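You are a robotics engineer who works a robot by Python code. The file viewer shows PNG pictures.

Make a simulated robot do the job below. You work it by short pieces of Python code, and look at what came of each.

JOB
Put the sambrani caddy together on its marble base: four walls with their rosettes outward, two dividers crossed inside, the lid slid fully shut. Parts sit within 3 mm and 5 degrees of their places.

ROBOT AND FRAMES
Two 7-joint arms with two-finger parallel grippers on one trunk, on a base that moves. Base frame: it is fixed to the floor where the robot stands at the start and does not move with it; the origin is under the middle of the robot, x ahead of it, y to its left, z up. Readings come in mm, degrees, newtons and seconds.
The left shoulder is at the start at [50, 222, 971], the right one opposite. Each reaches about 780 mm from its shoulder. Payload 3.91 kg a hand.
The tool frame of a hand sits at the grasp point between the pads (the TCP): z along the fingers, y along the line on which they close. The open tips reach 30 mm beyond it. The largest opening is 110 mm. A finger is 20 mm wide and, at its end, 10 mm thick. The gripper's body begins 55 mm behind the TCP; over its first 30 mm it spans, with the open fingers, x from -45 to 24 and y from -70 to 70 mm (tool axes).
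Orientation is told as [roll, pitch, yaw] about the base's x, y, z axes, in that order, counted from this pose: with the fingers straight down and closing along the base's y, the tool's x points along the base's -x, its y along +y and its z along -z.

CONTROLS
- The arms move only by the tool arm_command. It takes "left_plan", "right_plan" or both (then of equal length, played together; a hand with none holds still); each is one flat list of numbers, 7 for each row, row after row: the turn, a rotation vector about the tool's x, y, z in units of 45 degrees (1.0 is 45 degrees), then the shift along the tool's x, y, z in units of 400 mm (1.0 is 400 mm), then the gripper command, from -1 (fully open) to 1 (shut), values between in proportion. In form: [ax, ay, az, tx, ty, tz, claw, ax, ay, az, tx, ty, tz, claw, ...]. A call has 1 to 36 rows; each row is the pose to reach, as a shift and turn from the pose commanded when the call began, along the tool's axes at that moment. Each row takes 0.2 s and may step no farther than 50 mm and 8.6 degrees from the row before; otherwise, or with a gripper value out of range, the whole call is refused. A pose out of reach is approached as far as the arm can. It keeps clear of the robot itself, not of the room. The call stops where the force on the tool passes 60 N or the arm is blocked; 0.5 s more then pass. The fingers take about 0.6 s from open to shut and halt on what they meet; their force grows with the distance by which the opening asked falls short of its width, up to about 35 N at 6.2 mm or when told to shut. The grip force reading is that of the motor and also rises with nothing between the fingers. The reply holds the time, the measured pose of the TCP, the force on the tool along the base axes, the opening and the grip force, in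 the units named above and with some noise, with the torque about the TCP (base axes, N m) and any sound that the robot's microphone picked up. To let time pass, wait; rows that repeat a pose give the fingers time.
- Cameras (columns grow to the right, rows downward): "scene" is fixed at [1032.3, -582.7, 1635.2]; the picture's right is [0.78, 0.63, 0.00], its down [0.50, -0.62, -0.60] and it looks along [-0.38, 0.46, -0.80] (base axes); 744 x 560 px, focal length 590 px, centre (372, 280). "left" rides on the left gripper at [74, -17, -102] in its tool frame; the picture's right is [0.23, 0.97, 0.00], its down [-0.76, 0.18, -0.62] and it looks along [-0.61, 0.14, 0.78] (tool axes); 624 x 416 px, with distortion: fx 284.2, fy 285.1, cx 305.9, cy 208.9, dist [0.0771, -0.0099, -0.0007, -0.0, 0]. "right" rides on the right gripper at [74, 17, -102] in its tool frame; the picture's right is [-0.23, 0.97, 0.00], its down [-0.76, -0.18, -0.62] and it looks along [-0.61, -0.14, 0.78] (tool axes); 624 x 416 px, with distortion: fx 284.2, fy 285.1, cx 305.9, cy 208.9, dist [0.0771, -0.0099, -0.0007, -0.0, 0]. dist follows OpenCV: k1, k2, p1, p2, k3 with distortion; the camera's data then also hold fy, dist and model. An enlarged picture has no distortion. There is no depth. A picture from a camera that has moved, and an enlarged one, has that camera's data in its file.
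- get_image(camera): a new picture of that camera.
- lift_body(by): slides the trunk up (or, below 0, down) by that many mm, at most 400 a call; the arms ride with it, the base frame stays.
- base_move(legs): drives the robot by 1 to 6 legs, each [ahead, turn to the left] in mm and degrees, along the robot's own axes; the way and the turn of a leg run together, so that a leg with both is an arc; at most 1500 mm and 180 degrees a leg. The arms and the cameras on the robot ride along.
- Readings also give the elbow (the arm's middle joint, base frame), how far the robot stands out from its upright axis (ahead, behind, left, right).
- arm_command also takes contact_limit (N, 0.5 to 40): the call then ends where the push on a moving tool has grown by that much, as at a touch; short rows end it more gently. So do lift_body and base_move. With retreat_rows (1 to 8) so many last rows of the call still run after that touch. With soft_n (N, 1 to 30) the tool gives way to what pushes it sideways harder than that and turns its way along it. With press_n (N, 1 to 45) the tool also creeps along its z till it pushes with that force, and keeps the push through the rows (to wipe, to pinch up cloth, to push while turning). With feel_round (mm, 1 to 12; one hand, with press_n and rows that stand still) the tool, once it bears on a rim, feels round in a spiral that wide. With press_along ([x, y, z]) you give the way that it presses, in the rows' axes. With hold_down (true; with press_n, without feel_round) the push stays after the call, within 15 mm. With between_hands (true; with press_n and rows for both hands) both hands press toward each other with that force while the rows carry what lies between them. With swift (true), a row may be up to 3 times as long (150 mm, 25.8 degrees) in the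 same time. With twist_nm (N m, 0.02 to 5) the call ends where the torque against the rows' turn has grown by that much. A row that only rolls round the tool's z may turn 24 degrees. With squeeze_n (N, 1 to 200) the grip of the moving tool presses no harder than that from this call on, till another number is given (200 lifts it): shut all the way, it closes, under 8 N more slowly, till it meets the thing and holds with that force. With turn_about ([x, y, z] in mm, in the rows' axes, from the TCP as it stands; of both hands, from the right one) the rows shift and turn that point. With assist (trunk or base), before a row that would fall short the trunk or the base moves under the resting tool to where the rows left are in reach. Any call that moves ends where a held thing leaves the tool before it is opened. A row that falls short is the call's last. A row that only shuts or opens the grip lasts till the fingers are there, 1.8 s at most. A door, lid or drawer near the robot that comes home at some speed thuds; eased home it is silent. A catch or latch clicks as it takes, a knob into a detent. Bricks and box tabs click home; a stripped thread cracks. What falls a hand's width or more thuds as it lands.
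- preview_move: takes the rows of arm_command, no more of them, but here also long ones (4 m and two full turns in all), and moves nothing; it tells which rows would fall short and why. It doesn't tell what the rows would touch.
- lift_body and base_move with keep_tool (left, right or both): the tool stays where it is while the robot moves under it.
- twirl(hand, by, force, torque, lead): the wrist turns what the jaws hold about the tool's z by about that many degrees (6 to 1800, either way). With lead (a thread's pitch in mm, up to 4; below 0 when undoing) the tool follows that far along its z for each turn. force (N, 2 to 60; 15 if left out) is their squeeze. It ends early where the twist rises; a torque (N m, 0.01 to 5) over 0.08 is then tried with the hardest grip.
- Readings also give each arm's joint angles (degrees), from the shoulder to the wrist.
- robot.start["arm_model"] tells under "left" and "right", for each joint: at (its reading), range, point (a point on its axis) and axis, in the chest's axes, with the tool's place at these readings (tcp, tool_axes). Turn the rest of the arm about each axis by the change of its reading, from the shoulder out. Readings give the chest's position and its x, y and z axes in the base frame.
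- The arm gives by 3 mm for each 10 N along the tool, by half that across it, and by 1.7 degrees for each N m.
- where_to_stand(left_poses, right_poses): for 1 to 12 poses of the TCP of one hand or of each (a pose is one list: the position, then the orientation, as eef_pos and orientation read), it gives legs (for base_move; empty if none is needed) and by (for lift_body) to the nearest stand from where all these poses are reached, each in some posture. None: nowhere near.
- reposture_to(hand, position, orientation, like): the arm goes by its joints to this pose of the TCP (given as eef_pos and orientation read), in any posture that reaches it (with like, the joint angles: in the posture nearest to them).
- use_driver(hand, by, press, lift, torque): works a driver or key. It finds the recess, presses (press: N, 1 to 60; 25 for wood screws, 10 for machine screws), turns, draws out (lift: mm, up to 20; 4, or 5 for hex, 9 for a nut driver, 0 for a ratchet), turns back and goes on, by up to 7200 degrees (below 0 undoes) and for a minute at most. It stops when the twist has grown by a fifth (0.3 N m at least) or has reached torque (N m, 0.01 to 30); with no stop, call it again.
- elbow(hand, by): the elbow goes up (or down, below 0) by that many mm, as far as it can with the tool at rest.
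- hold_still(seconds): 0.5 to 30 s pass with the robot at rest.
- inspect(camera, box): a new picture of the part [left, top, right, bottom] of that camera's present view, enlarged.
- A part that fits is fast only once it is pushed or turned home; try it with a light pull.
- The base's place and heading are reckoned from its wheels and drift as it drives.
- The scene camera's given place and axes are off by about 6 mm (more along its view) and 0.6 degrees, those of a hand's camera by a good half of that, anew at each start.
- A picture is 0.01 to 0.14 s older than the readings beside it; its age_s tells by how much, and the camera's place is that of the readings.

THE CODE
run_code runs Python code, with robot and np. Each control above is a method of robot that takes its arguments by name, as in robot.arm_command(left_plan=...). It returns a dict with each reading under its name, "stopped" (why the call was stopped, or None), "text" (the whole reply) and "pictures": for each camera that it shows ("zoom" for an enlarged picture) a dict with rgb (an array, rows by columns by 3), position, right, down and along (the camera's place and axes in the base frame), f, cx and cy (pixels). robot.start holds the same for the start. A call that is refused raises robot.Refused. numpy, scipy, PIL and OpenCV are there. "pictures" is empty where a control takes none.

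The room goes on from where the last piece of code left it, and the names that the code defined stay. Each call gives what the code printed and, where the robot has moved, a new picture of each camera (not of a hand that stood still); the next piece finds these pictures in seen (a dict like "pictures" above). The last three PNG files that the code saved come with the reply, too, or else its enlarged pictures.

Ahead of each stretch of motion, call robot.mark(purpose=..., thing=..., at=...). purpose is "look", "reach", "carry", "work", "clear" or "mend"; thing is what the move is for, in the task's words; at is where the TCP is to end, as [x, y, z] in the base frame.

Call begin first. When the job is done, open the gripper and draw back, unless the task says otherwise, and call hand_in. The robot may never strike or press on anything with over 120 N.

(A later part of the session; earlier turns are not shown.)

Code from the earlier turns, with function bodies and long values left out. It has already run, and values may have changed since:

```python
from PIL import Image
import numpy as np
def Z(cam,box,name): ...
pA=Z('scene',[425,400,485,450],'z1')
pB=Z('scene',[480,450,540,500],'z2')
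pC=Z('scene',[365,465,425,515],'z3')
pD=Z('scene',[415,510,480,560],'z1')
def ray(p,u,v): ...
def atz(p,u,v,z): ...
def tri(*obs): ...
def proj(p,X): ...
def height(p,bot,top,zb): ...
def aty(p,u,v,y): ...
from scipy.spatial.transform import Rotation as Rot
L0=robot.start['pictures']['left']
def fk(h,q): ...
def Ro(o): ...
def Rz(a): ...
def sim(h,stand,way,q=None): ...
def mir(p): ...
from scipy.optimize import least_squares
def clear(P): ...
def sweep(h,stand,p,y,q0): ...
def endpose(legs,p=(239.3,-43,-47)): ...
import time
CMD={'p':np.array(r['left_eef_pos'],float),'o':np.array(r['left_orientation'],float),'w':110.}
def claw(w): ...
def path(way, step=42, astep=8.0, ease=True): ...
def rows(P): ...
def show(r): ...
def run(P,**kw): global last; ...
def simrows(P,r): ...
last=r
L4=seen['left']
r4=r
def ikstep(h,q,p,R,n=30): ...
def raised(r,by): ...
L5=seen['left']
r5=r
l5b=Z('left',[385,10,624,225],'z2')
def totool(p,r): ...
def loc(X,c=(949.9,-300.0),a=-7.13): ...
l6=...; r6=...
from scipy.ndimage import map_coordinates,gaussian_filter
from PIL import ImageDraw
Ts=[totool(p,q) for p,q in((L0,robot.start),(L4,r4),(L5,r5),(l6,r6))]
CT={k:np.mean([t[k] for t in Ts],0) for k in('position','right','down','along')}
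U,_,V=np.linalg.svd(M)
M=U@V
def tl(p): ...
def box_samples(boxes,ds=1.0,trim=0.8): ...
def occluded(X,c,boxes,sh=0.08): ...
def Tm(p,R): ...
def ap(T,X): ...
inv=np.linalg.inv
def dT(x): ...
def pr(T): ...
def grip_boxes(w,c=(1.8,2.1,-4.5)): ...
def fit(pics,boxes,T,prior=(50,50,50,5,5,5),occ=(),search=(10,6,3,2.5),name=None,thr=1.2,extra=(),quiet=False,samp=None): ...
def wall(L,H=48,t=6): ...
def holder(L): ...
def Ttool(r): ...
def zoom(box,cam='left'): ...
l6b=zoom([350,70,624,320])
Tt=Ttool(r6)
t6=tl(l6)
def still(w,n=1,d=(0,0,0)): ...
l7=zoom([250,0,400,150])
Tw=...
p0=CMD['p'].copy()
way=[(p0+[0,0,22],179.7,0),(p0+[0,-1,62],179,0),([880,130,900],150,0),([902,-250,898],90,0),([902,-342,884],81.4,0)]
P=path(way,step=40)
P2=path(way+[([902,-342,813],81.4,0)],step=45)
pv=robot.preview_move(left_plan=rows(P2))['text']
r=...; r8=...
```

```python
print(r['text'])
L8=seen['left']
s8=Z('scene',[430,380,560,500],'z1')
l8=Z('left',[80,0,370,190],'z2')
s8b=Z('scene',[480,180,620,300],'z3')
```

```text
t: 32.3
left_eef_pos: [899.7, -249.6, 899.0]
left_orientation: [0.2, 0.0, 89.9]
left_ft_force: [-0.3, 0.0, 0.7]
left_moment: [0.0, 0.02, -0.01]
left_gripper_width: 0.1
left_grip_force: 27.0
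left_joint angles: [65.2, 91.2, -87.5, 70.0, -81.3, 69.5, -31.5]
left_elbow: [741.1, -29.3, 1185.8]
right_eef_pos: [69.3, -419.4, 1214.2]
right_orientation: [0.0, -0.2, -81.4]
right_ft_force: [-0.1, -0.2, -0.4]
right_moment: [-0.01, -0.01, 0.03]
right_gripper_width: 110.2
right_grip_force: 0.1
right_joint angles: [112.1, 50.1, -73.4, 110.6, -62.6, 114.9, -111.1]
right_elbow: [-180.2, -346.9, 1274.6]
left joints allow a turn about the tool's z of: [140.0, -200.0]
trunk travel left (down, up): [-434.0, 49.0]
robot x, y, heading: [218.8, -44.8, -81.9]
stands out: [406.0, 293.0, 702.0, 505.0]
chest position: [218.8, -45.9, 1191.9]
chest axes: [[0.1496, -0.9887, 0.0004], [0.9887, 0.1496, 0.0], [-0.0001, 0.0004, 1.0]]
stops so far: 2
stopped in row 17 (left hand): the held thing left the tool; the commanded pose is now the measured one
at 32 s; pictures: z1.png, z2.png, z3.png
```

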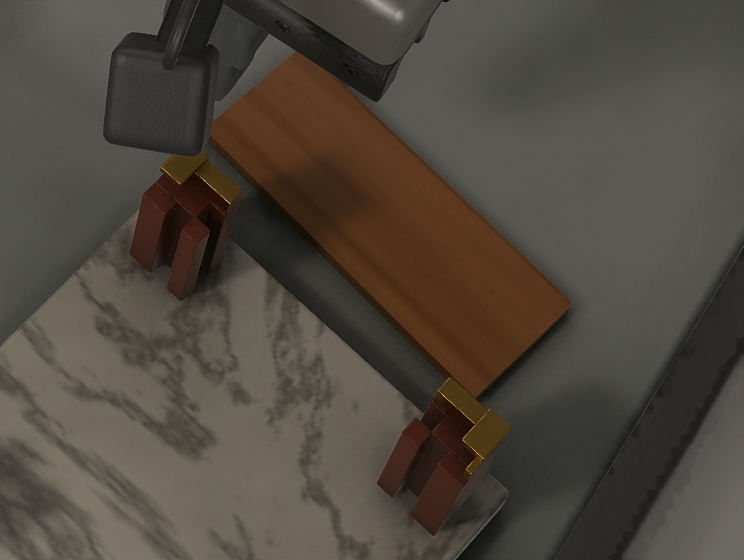

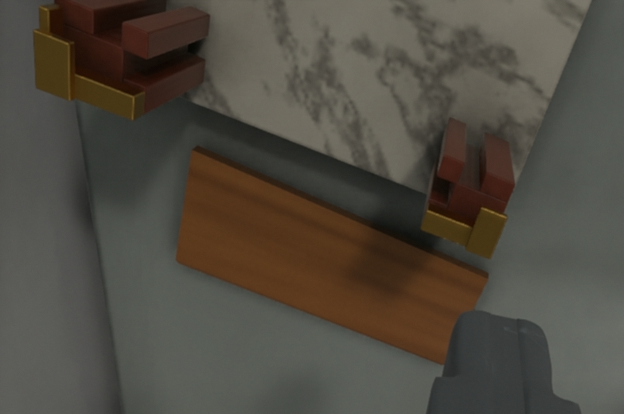

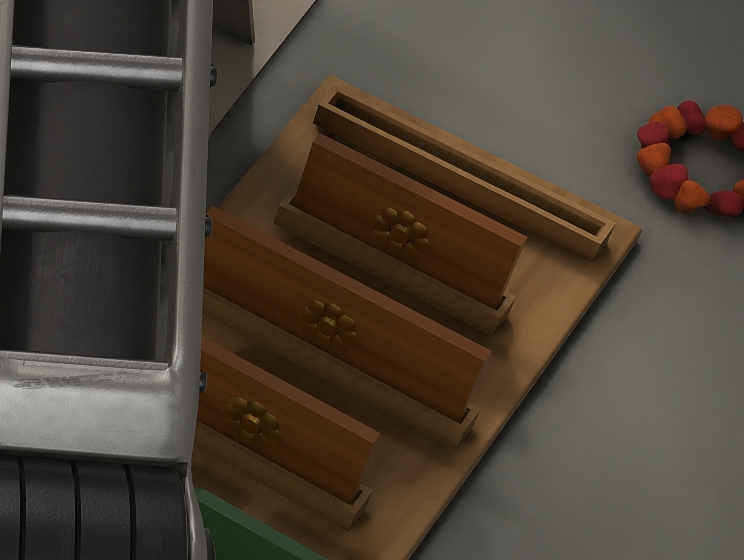

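```python
G=dict(a0=41.4,a1=47.4,a2=54.95,a3=64.0,b0=56.8,b1=63.0,b2=70.8,b3=77.4,H=48,Hr=55,Hc=58.3,c0=56,c1=63.7,r0=71.4,mu=72,mv=85)
def caddy(G=G):
    g=type('g',(),G);B=[]
    def add(u0,u1,v0,v1,z0,z1,su,sv):
        u=sorted([u0*su,u1*su]);v=sorted([v0*sv,v1*sv]);B.append(([u[0],v[0],z0],[u[1],v[1],z1]))
    for su in(1,-1):
        for sv in(1,-1):
            add(g.a0,g.a1,g.b0,g.b1,0,g.H,su,sv);add(g.a1,g.a3,g.b1,g.b3,0,g.H,su,sv)
            add(g.a2,g.a3,g.b0,g.b1,0,g.H,su,sv);add(g.a0,g.a1,g.b2,g.b3,0,g.H,su,sv)
            add(g.a0,g.a3,g.r0,g.b3,g.H,g.Hr,su,sv);add(g.c0,g.a3,g.c1,g.b3,g.Hr,g.Hc,su,sv)
    return B
CB=caddy();MAR=[([-72,-85,-15],[72,85,0])]
Tcs=fit([pA,pB,pC,pD],CB,Tm([949.9,-300,755],Rz(-7.13)),prior=(5,5,8,1,1,2),search=(6,4,3),name='z1');print(pr(Tcs))
Tcs2=fit([s8],CB,Tcs,prior=(5,5,.1,.02,.02,2),search=(6,4,3));print('now',pr(Tcs2))
T8=Ttool(r8)
l8a=zoom([85,0,185,66]);l8b=zoom([250,55,355,125])
print(atz(l8,491,258,808.5),atz(l8,36,87,808.5))
A=atz(l8,491,258,808.5);B=atz(l8,36,87,808.5);print(np.linalg.norm(A-B));ya=np.degrees(np.arctan2(*(B-A)[1::-1]))
c=(A+B)/2-Rz(ya)@[0,77.4,58.3];print(c,ya)
Tc=fit([tl(l8)],CB,inv(T8)@Tm(c,Rz(ya)),prior=(8,8,8,.4,.4,2),search=(14,10,6,4))
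Tc=fit([tl(l8a),tl(l8b)],CB,Tc,prior=(8,8,8,.4,.4,2),name='z2');TC=T8@Tc;print(pr(TC))
Q=np.array([atz(l8,*q,741) for q in[(193,153),(177,261),(487,279)]]);print(Q)
FW=[([-62.2,-24,-6],[62.2,24,0])]
d=Q[0]-Q[2];Tf=Tm((Q[1]+Q[2])/2,Rz(np.degrees(np.arctan2(d[1],d[0]))))
def moved(p,T):
    q=dict(p);q['position']=ap(T,p['position'])
    for k in('right','down','along'):q[k]=T[:3,:3]@p[k]
    return q
Tf=fit([moved(tl(l8),T8),moved(s8,TC@inv(Tcs2))],FW,Tf,prior=(8,8,8,10,5,3),occ=[(T8,grip_boxes(0)),(TC,CB)],name='z3');print(pr(Tf),pr(inv(TC)@Tf))
```

```text
fit n 1436 med px 0.71 delta [ 0.18  0.25 -0.31  0.07 -0.27 -0.02] sd [0.06 0.1  0.25 0.06 0.05 0.01]
[ 950.11 -299.77  754.69    0.07   -0.27   -7.15]
fit n 905 med px 0.51 delta [ 0.   -0.09  0.01 -0.   -0.   -0.04] sd [0.12 0.1  0.1  0.02 0.02 0.09]
now [ 950.1  -299.86  754.71    0.07   -0.27   -7.19]
[ 896.97 -249.91  808.5 ] [1025.6  -268.32  808.5 ]
129.94060153449757
[ 950.31 -335.73  750.2 ] -8.1468692635095
fit n 930 med px 0.69 delta [-1.22 -0.4   4.01 -0.55 -0.12 -0.25] sd [0.13 0.13 0.28 0.17 0.18 0.09]
fit n 844 med px 0.54 delta [ 0.2  -0.03  0.14 -0.08 -0.12 -0.  ] sd [0.06 0.07 0.12 0.08 0.08 0.04]
[ 949.24 -336.01  754.35   -0.63   -0.24   -8.39]
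[[1010.06 -238.25  741.  ]
 [1018.88 -192.43  741.  ]
 [ 889.16 -214.11  741.  ]]
fit n 288 med px 0.40 delta [-0.78  1.07  0.97  0.37 -0.59 -0.66] sd [0.13 0.33 0.69 0.9  0.64 0.31]
[ 953.46 -202.07  741.97    0.37   -0.58  -11.95] [-15.43 133.25 -10.85   0.99  -0.31  -3.56]
at 32 s; pictures: z1.png, z2.png, z3.png
```

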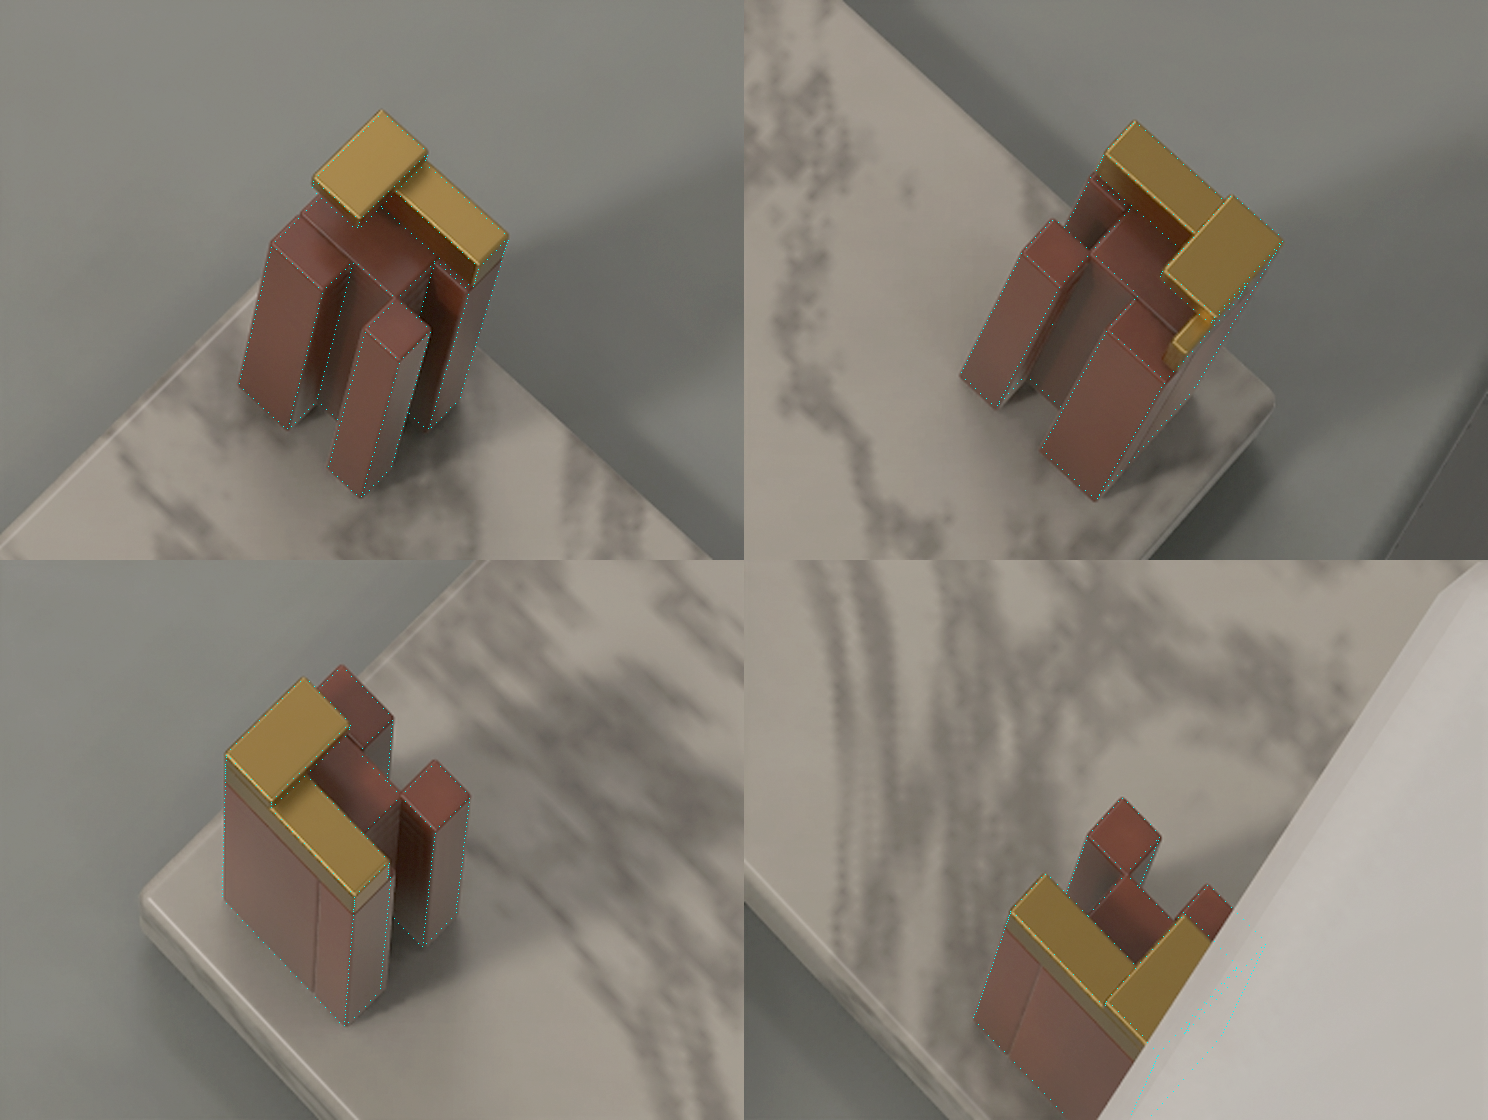

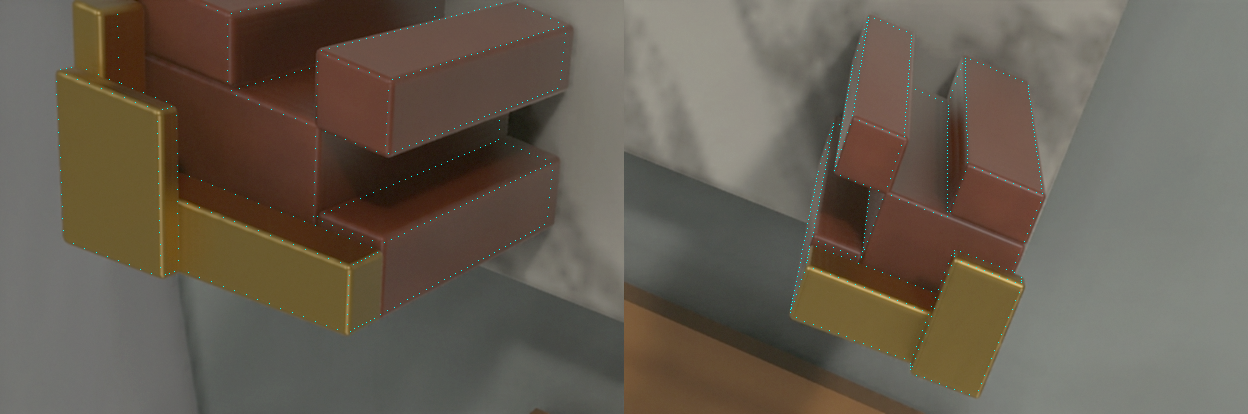

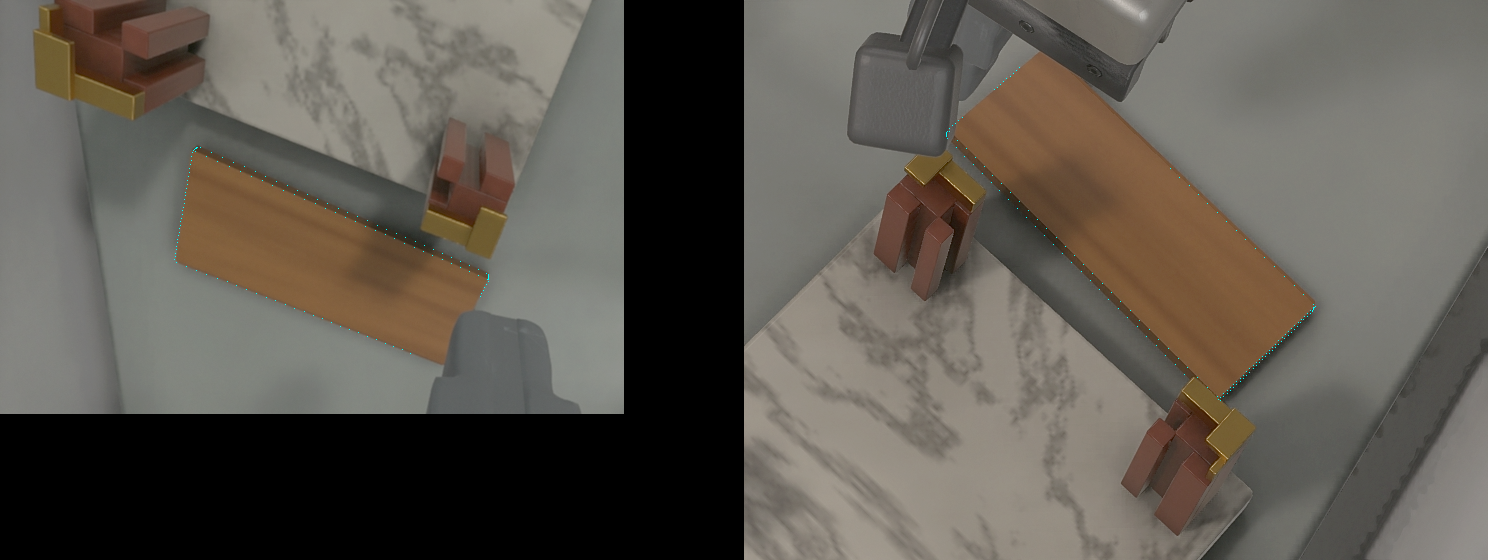

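```python
CARD=np.linspace([715,-60,998],[700,380,998],45)
print(atz(L8,373,265,735),atz(L8,507,280,735), 'marble side',height(pC,(141,376),(141,342),737))
way=[([880,-50,885],125,20),([849,185,850],176,24),([845.6,202.8,825],179.7,24),([845.6,202.8,784],179.7,22)]
P=path(way,step=42);simrows(P,r);print(robot.preview_move(left_plan=rows(P))['text'])
simrows(P,raised(r,40))
```

```text
[754.58 -41.45 735.  ] [560.21 -56.26 735.  ] marble side (array([ 868.6 , -375.07,  737.  ]), array([ 868.56, -375.1 ,  751.81]))
[ 897.88 -228.86  898.07   93.27] [ 64.25  95.   -88.56  73.5  -80.33  67.62 -28.76] [ 740.06  -12.36 1195.  ] 0.0 [196.74 180.84]
[881.5  -63.35 886.26 122.42] [  60.44  117.28 -102.8    87.56  -71.45   52.43  -13.85] [ 700.52   83.4  1246.78] 0.0 [245.41 171.88]
[863.41  86.69 872.63 154.18] [  64.89  130.06 -120.18   84.14  -60.78   45.24   -7.22] [ 657.4   137.52 1258.43] 0.0 [263.96 152.75]
[845.6  202.8  804.84 179.7 ] [  85.06  133.35 -142.46   63.81  -53.12   44.19   -6.17] [ 638.89  165.41 1192.91] 0.0 [206.57  93.97]
[845.6 202.8 784.  179.7] [  90.31  132.5  -146.46   60.26  -53.67   43.64   -7.01] [ 641.46  162.5  1174.15] 0.0 [188.14  80.22]
every row is in reach
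[ 897.88 -228.86  898.07   93.27] [ -9.43 102.44 -32.01  73.51 -61.84  55.89 -33.31] [ 739.41  -43.53 1242.16] 0.0 [236.53 210.29]
[881.5  -63.35 886.26 122.42] [  8.16 116.49 -80.78  87.56 -30.61  33.68 -35.69] [ 716.07   -7.88 1306.28] 0.0 [283.07 180.78]
[863.41  86.69 872.63 154.18] [  27.45  118.32 -116.28   84.15   -7.55   31.02  -40.1 ] [ 703.59   43.32 1299.12] 0.0 [281.56 163.01]
[845.6  202.8  804.84 179.7 ] [  84.76  133.09 -142.78   63.81  -52.38   43.92   -6.46] [ 639.84  164.59 1193.76] 0.0 [207.08  94.43]
[845.6 202.8 784.  179.7] [  90.06  132.24 -146.82   60.26  -52.92   43.39   -7.29] [ 642.39  161.75 1174.94] 0.0 [188.55  80.69]
at 32 s; pictures: scene
```

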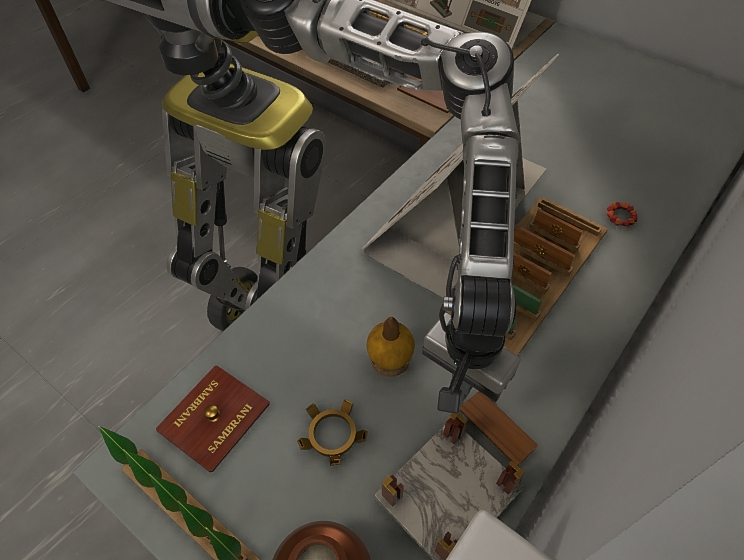

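```python
robot.mark(purpose='reach',thing='first short wall',at=[845.6,202.8,784])
r=run(P)
def inhand(L,w,z=-6.5,x=1.8,y=2.1,held=False,name='z1',boxes=None,prior=(5,5,1,1,.5,2),box=(270,20,390,150)):
    p=zoom(box)
    T=fit([tl(p)],boxes or wall(L),Tm([x,y,z],np.diag([1.,-1,-1])),prior=prior,occ=[(np.eye(4),grip_boxes(w))],extra=() if held else holder(L),name=name,search=(16,10,6,3,2.5))
    print('in tool',pr(T));return T
Tw=inhand(93.4,22,z=r['left_eef_pos'][2]-790)
s9=Z('scene',[470,20,660,270],'z2')
```

```text
{'t': 35.7, 'left_eef_pos': [845.1, 203.0, 783.6], 'left_orientation': [0.0, -0.3, 179.6], 'left_ft_force': [-0.3, 0.0, 0.4], 'left_moment': [-0.01, 0.0, -0.01], 'left_gripper_width': 22.4, 'left_grip_force': 0.0, 'left_joint angles': [90.8, 132.6, -146.2, 59.9, -54.4, 44.3, -6.9], 'left_elbow': [641.0, 165.4, 1172.9], 'chest position': [219.0, -46.0, 1192.2], 'stopped': None}
  > left joints allow a turn about the tool's z of: [170.0, -180.0]
  > stops so far: 2
fit n 53 med px 0.21 delta [-1.18  0.19  0.16  0.1  -0.05  1.34] sd [0.32 0.68 0.94 0.45 0.46 0.88]
in tool [   0.62    1.91   -6.56 -179.9     0.05   -1.34]
at 36 s; pictures: scene, left, z1.png, z2.png
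```

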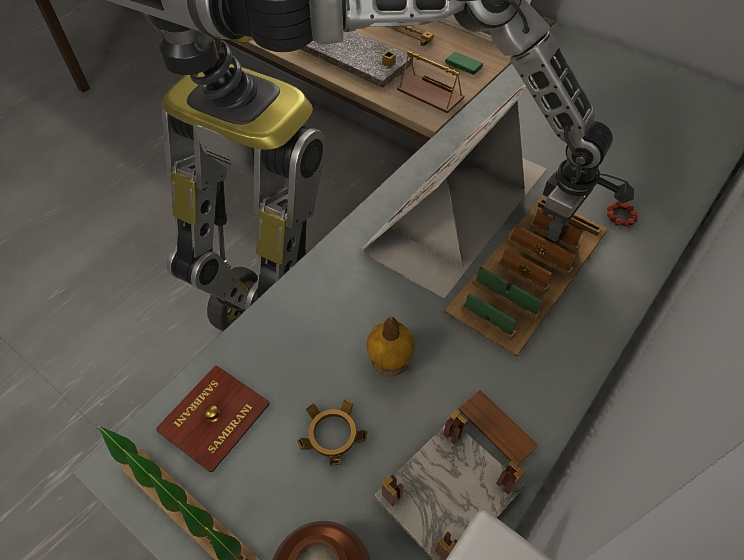

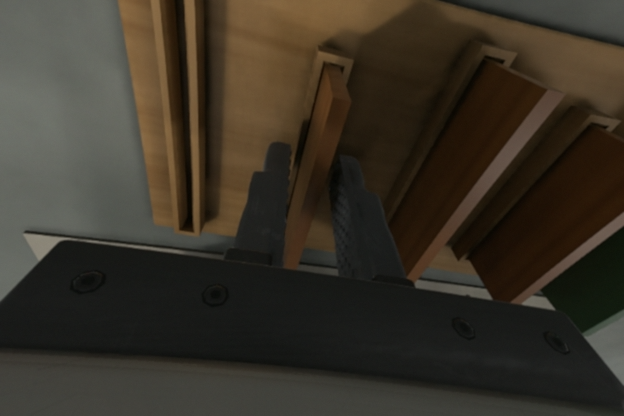

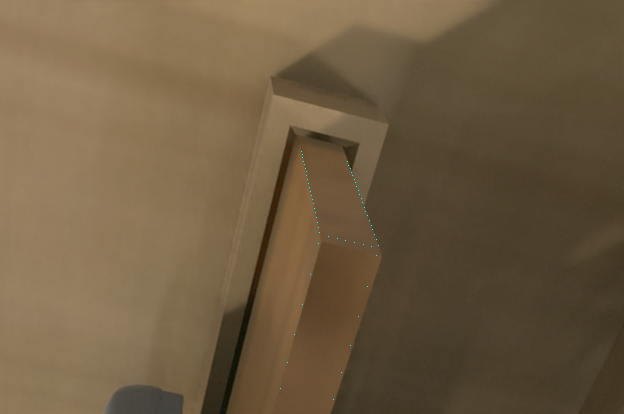

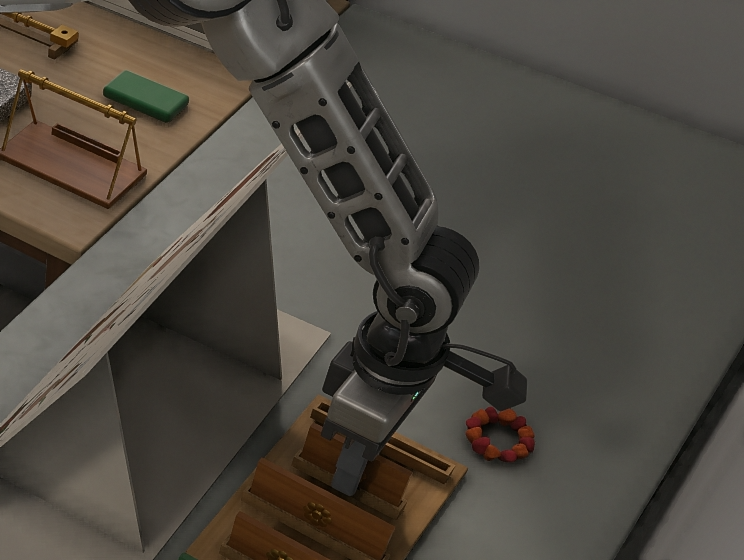

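```python
r=run(still(0,2,(0,.7,0)),squeeze_n=24)
i1=zoom([280,40,385,145])
robot.mark(purpose='carry',thing='first short wall',at=[959,-270,796])
r=run(still(0,1,(0,0,10)))
i2=zoom([280,40,385,145]);t1=r['t']
time.sleep(2)
rr=robot.inspect(camera='left',box=[280,40,385,145]);i3=rr['pictures']['zoom'];print(rr.get('t'),rr['text'][:300])
for i,p in enumerate((i1,i2,i3)):
    T=fit([tl(p)],wall(93.4,t=6.2),Tm([.6,2.1,-6.5],np.diag([1.,-1,-1])),prior=(5,5,.05,1,1,.3),occ=[(np.eye(4),grip_boxes(6))],extra=holder(93.4),name='z%d'%(i+1),search=(12,6,3,2.5));print(pr(T))
```

```text
{'t': 37.1, 'left_eef_pos': [845.0, 203.5, 783.9], 'left_orientation': [-0.1, -0.2, 179.6], 'left_ft_force': [0.2, 1.2, 0.1], 'left_moment': [0.01, 0.0, 0.0], 'left_gripper_width': 5.4, 'left_grip_force': 21.5, 'left_joint angles': [90.8, 132.6, -146.2, 59.9, -54.4, 44.3, -6.9], 'left_elbow': [641.0, 165.4, 1172.9], 'chest position': [218.9, -46.0, 1192.2], 'stopped': None}
  > left joints allow a turn about the tool's z of: [170.0, -180.0]
  > stops so far: 2
{'t': 37.8, 'left_eef_pos': [845.5, 202.5, 794.3], 'left_orientation': [-0.2, -0.3, 179.6], 'left_ft_force': [-0.4, 1.2, -0.4], 'left_moment': [0.07, -0.01, 0.02], 'left_gripper_width': 5.4, 'left_grip_force': 21.8, 'left_joint angles': [87.8, 132.9, -144.4, 62.2, -54.1, 44.1, -6.1], 'left_elbow': [641.3, 164.5, 1183.3], 'chest position': [218.9, -45.9, 1192.2], 'stopped': None}
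  > left joints allow a turn about the tool's z of: [170.0, -180.0]
  > stops so far: 2
None 4.10 times; it has an f, cx and cy of its own
fit n 59 med px 0.26 delta [-0.27 -0.34  0.    0.21 -0.21  0.05] sd [0.15 0.24 0.05 0.49 0.62 0.28]
[   0.33    2.44   -6.5  -179.79    0.21   -0.05]
fit n 59 med px 0.21 delta [-0.26 -0.32  0.    0.2  -0.27  0.05] sd [0.15 0.23 0.05 0.51 0.62 0.27]
[   0.34    2.42   -6.5  -179.8     0.27   -0.05]
fit n 58 med px 0.21 delta [-0.26 -0.32  0.    0.23 -0.27  0.05] sd [0.15 0.23 0.05 0.51 0.63 0.27]
[   0.34    2.42   -6.5  -179.77    0.27   -0.05]
at 38 s; pictures: scene, left, z1.png, z2.png, z3.png
```

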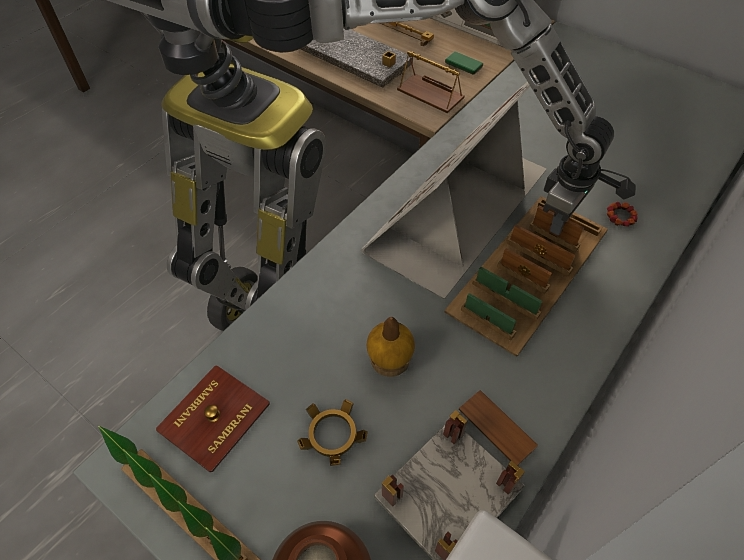

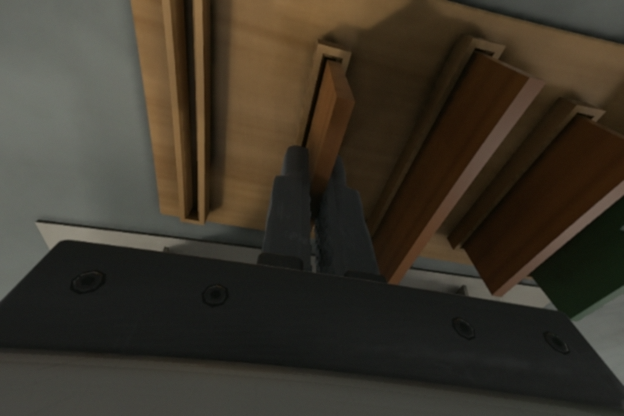

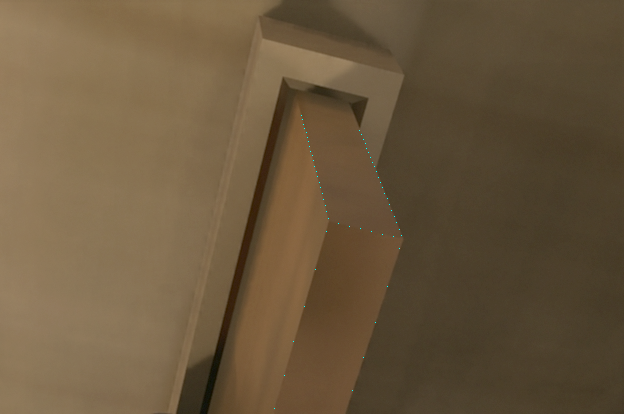

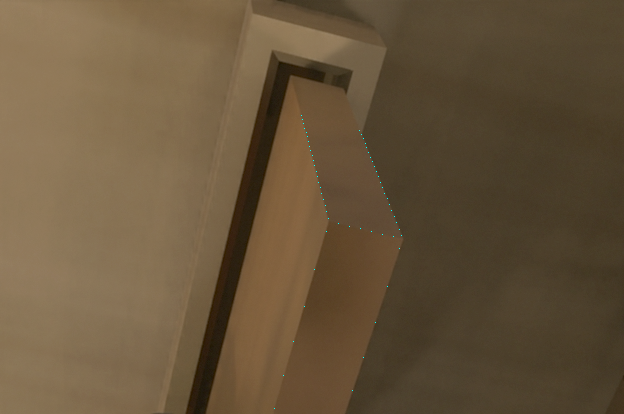

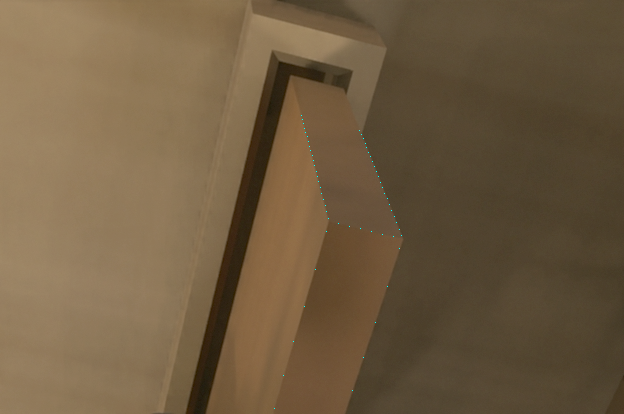

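```python
p0=CMD['p'].copy()
way=[(p0+[0,0,16],179.6,0),(p0+[0,-1,54],178,0),([880,70,868],100,0),([925,-100,872],-6,0)]
P=path(way,step=30,astep=7.5);simrows(P,r)
pv=robot.preview_move(left_plan=rows(P))['text'];print(pv)
if 'every row' in pv:
    r=run(P);r9=r
    if not r['stopped']:
        L9=robot.get_image(camera='left')['pictures']['left']
        r=robot.base_move(legs=[[140,-2]]);show(r);print(r['robot x, y, heading'])
```

```text
[845.6  203.5  808.63 179.61] [  84.5   133.75 -141.58   64.25  -53.53   44.56   -6.07] [ 637.57  166.58 1195.44] 0.0 [209.37  96.02]
[852.98 172.13 860.67 158.6 ] [  73.32  135.63 -129.16   74.54  -56.98   47.28  -18.74] [ 633.34  165.51 1238.  ] 0.0 [251.14 134.65]
[866.57 120.68 865.75 129.33] [  72.67  132.83 -123.64   78.68  -63.37   48.92  -37.26] [ 645.42  154.97 1238.21] 0.0 [248.16 145.1 ]
[879.97  70.12 868.   100.07] [  73.63  128.92 -119.33   80.46  -68.71   51.48  -57.29] [ 660.55  141.41 1231.62] 0.0 [238.43 152.6 ]
[892.58  22.13 869.79  70.81] [  75.48  124.27 -116.11   80.37  -72.75   54.55  -79.2 ] [ 676.79  124.61 1221.96] 0.0 [226.26 158.59]
[905.05 -25.1  871.11  41.55] [  77.84  118.73 -114.01   78.53  -75.48   57.65 -102.76] [ 693.97  102.73 1210.96] 0.0 [213.55 163.31]
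[917.38 -71.48 871.86  12.29] [  80.52  112.34 -113.2    74.95  -76.86   60.38 -127.94] [ 710.77   75.17 1200.23] 0.0 [202.15 166.95]
[ 925. -100.  872.   -6.] [  82.23  107.94 -113.42   71.82  -76.93   61.75 -144.52] [ 720.46   54.86 1194.32] 0.0 [196.25 168.72]
every row is in reach
{'t': 43.9, 'left_eef_pos': [924.1, -100.6, 871.4], 'left_orientation': [0.2, 0.2, -5.8], 'left_ft_force': [-0.8, 0.1, -1.4], 'left_moment': [-0.03, -0.01, -0.01], 'left_gripper_width': 5.4, 'left_grip_force': 21.6, 'left_joint angles': [80.8, 107.4, -112.9, 71.6, -76.0, 61.3, -144.4], 'left_elbow': [722.4, 52.7, 1196.7], 'chest position': [218.9, -46.0, 1191.8], 'stopped': None}
  > left joints allow a turn about the tool's z of: [20.0, -320.0]
  > stops so far: 2
{'t': 45.5, 'left_eef_pos': [941.2, -264.9, 872.1], 'left_orientation': [0.1, 0.1, -8.2], 'left_ft_force': [0.1, -0.4, -1.1], 'left_moment': [0.0, -0.01, -0.03], 'left_gripper_width': 5.4, 'left_grip_force': 21.0, 'left_joint angles': [80.7, 107.4, -112.9, 71.6, -76.0, 61.3, -144.7], 'left_elbow': [744.2, -103.3, 1193.2], 'chest position': [237.9, -185.6, 1191.6], 'stopped': None}
  > stops so far: 2
[240.6, -182.3, -83.7]
at 45 s; pictures: scene, right, left
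```

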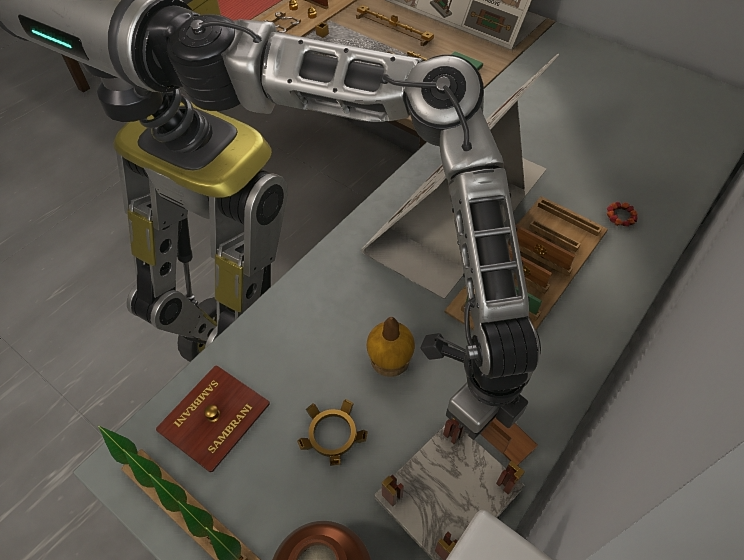

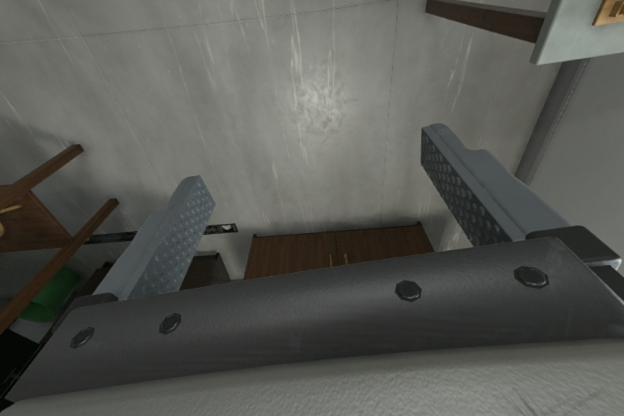

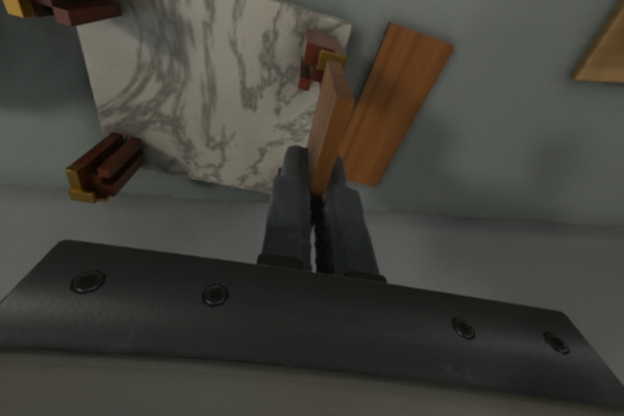

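```python
CMD['p']=np.array(r['left_eef_pos'])+[.9,.6,0];CMD['o']=np.array([0,0,-8.4])
r10=r;L10=seen['left'];T10=Ttool(r)
FULL=tl(L10)
def boxfor(pts,m=8,minw=100):
    u=proj(FULL,pts);lo=u.min(0)-m;hi=u.max(0)+m
    lo=np.maximum(lo,0);hi=np.minimum(hi,[624,416])
    if np.any(hi-lo<20):return None
    c=(lo+hi)/2;w=max(hi[0]-lo[0],1.5*(hi[1]-lo[1]),minw);s=np.array([w,w/1.5])
    lo=np.clip(c-s/2,0,np.array([624,416])-s);return np.r_[lo,lo+s]
def postpics(Tc,w=6):
    out=[]
    for su in(1,-1):
        for sv in(1,-1):
            pts=ap(Tc,[[su*u,sv*v,z] for u in(41,64) for v in(57,77) for z in(0,30,58)])
            u=proj(FULL,pts);ok=(u[:,0]>0)&(u[:,0]<624)&(u[:,1]>0)&(u[:,1]<416)&~occluded(pts,CT['position'],grip_boxes(w))&(((pts-CT['position'])@CT['along'])>40)
            if ok.sum()>=3:
                b=boxfor(pts)
                if b is not None:out.append(tl(zoom(b)))
    return out
print(atz(L10,72,199,812.6),ap(TC,[64,-77.4,58.3]),atz(L10,390,23,742),ap(Tf,[-62.2,-24,0]),atz(L10,454,46,742),ap(Tf,[-62.2,24,0]))
pw=tl(zoom([270,50,400,165]))
W1=wall(93.4,t=6.2)
Tw=fit([pw],W1,Tm([.34,2.42,-6.5],np.diag([1.,-1,-1])),prior=(5,5,2,1,1,.5),occ=[(np.eye(4),grip_boxes(6))],name='z1',search=(6,3,2.5));print(pr(Tw))
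Tc=inv(T10)@TC
pp=[tl(zoom([0,0,390,230]))]
Tc=fit(pp,CB,Tc,prior=(8,8,4,.3,.3,1),occ=[(np.eye(4),grip_boxes(6)),(Tw,W1)],search=(16,12,8,5,3),name='z2');print(pr(T10@Tc))
```

```text
[ 997.93 -417.99  812.6 ] [1001.1  -421.24  813.77] [ 886.55 -213.43  742.  ] [ 887.64 -212.67  741.18] [ 896.59 -165.58  742.  ] [ 897.58 -165.71  741.49]
fit n 101 med px 0.23 delta [ 0.14  0.01  0.11  0.45 -0.68  0.23] sd [0.32 0.33 1.27 0.19 0.28 0.27]
[   0.48    2.41   -6.61 -179.55    0.69   -0.22]
fit n 943 med px 0.47 delta [-1.88  1.88 -0.68  0.32  0.32  0.11] sd [0.11 0.13 0.23 0.18 0.12 0.05]
[ 947.65 -333.88  753.65   -0.31    0.08   -8.29]
at 45 s; pictures: z1.png, z2.png
```

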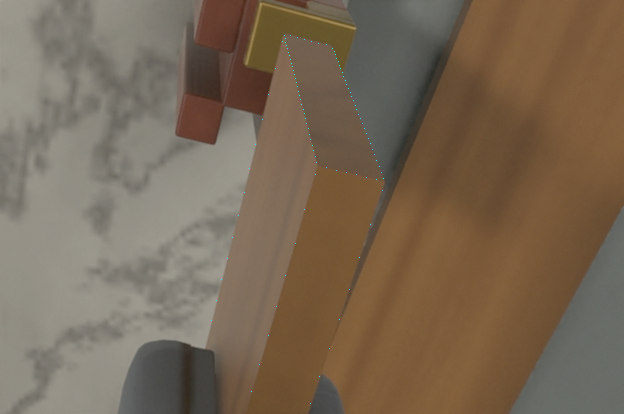

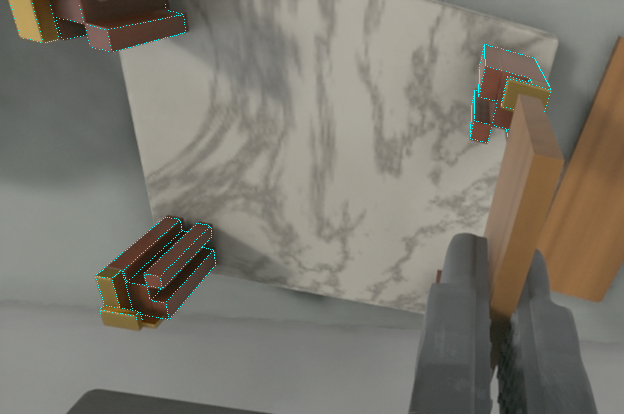

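```python
PLACED=[]
def measure(Tw,WB,name='z2',search=(14,8,5,3,2.5),w=6):
    global TC
    Tt=Ttool(last);T0=TC.copy();T0[:3,:3]=Rz(pr(TC)[5]);Tc=inv(Tt)@T0
    pp=postpics(Tc,w)
    oc=[(np.eye(4),grip_boxes(w))]+([(Tw,WB)] if WB else [])
    Tc=fit(pp,CB,Tc,prior=(5,5,3,.3,.3,1),occ=oc,extra=PLACED,search=search,name=name)
    TC=Tt@Tc;print('caddy in base',pr(TC))
    if WB:print('part in caddy',pr(inv(Tc)@Tw))
    return Tc
def target(Tc,Tw,uvz,yaw,H=48):
    # command that puts the middle of the part's lower edge at uvz of the caddy, turned to yaw
    Tcmd=Tm(CMD['p'],Ro(CMD['o']));C=Tcmd@Tc;W=Tcmd@Tw
    dy=(yaw-pr(inv(Tc)@Tw)[5]+90)%180-90
    b=ap(W,[0,0,-H]);now=ap(inv(C),b)
    goal=b+Rz(pr(C)[5])@(np.array(uvz,float)-now)
    p=goal-Rz(dy)@(b-CMD['p']);o=CMD['o']+[0,0,dy]
    print('lower edge now',now,'-> cmd',p,o,'shift',p-CMD['p']);return p,o
TC=T10@Tc;last=r10
Tc=measure(Tw,W1)
p,o=target(Tc,Tw,[0,66.9,58],0)
robot.mark(purpose='carry',thing='first short wall',at=[p[0],p[1],795])
r=run(path([(p+[-2,0,8],o,0),(p,o,0)],step=12))
Tc=measure(Tw,W1,'z3')
print(ap(inv(Tc)@Tw,[[46.7,0,-48],[-46.7,0,-48]]))
```

```text
fit n 871 med px 0.58 delta [ 0.06 -0.13 -0.02 -0.22  0.04  0.05] sd [0.05 0.06 0.11 0.09 0.06 0.02]
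caddy in base [ 947.69 -334.02  753.63   -0.22    0.04   -8.24]
part in caddy [ -16.89   69.4   125.34    0.13   -0.74 -179.74]
lower edge now [-17.51  69.28  77.34] -> cmd [ 959.06 -269.23  852.76] [ 0.    0.   -8.66] shift [ 16.96  -4.93 -19.34]
{'t': 46.7, 'left_eef_pos': [958.9, -270.6, 852.1], 'left_orientation': [0.1, 0.2, -8.2], 'left_ft_force': [-0.2, 0.2, 0.0], 'left_moment': [0.03, 0.05, -0.01], 'left_gripper_width': 5.4, 'left_grip_force': 21.6, 'left_joint angles': [81.6, 101.6, -119.3, 62.8, -69.0, 58.3, -150.1], 'left_elbow': [750.6, -132.6, 1190.5], 'chest position': [238.0, -185.9, 1191.6], 'stopped': None}
  > left joints allow a turn about the tool's z of: [20.0, -320.0]
  > stops so far: 2
fit n 785 med px 0.56 delta [ 0.03  0.41 -1.42 -0.26  0.5   0.11] sd [0.06 0.06 0.13 0.1  0.08 0.02]
caddy in base [ 947.78 -333.62  752.21   -0.26    0.5    -8.13]
part in caddy [   0.7    65.88  106.81    0.09   -0.38 -179.84]
[[-46.32  65.67  59.12]
 [ 47.08  65.93  58.5 ]]
at 47 s; pictures: scene, left, z2.png, z3.png
```

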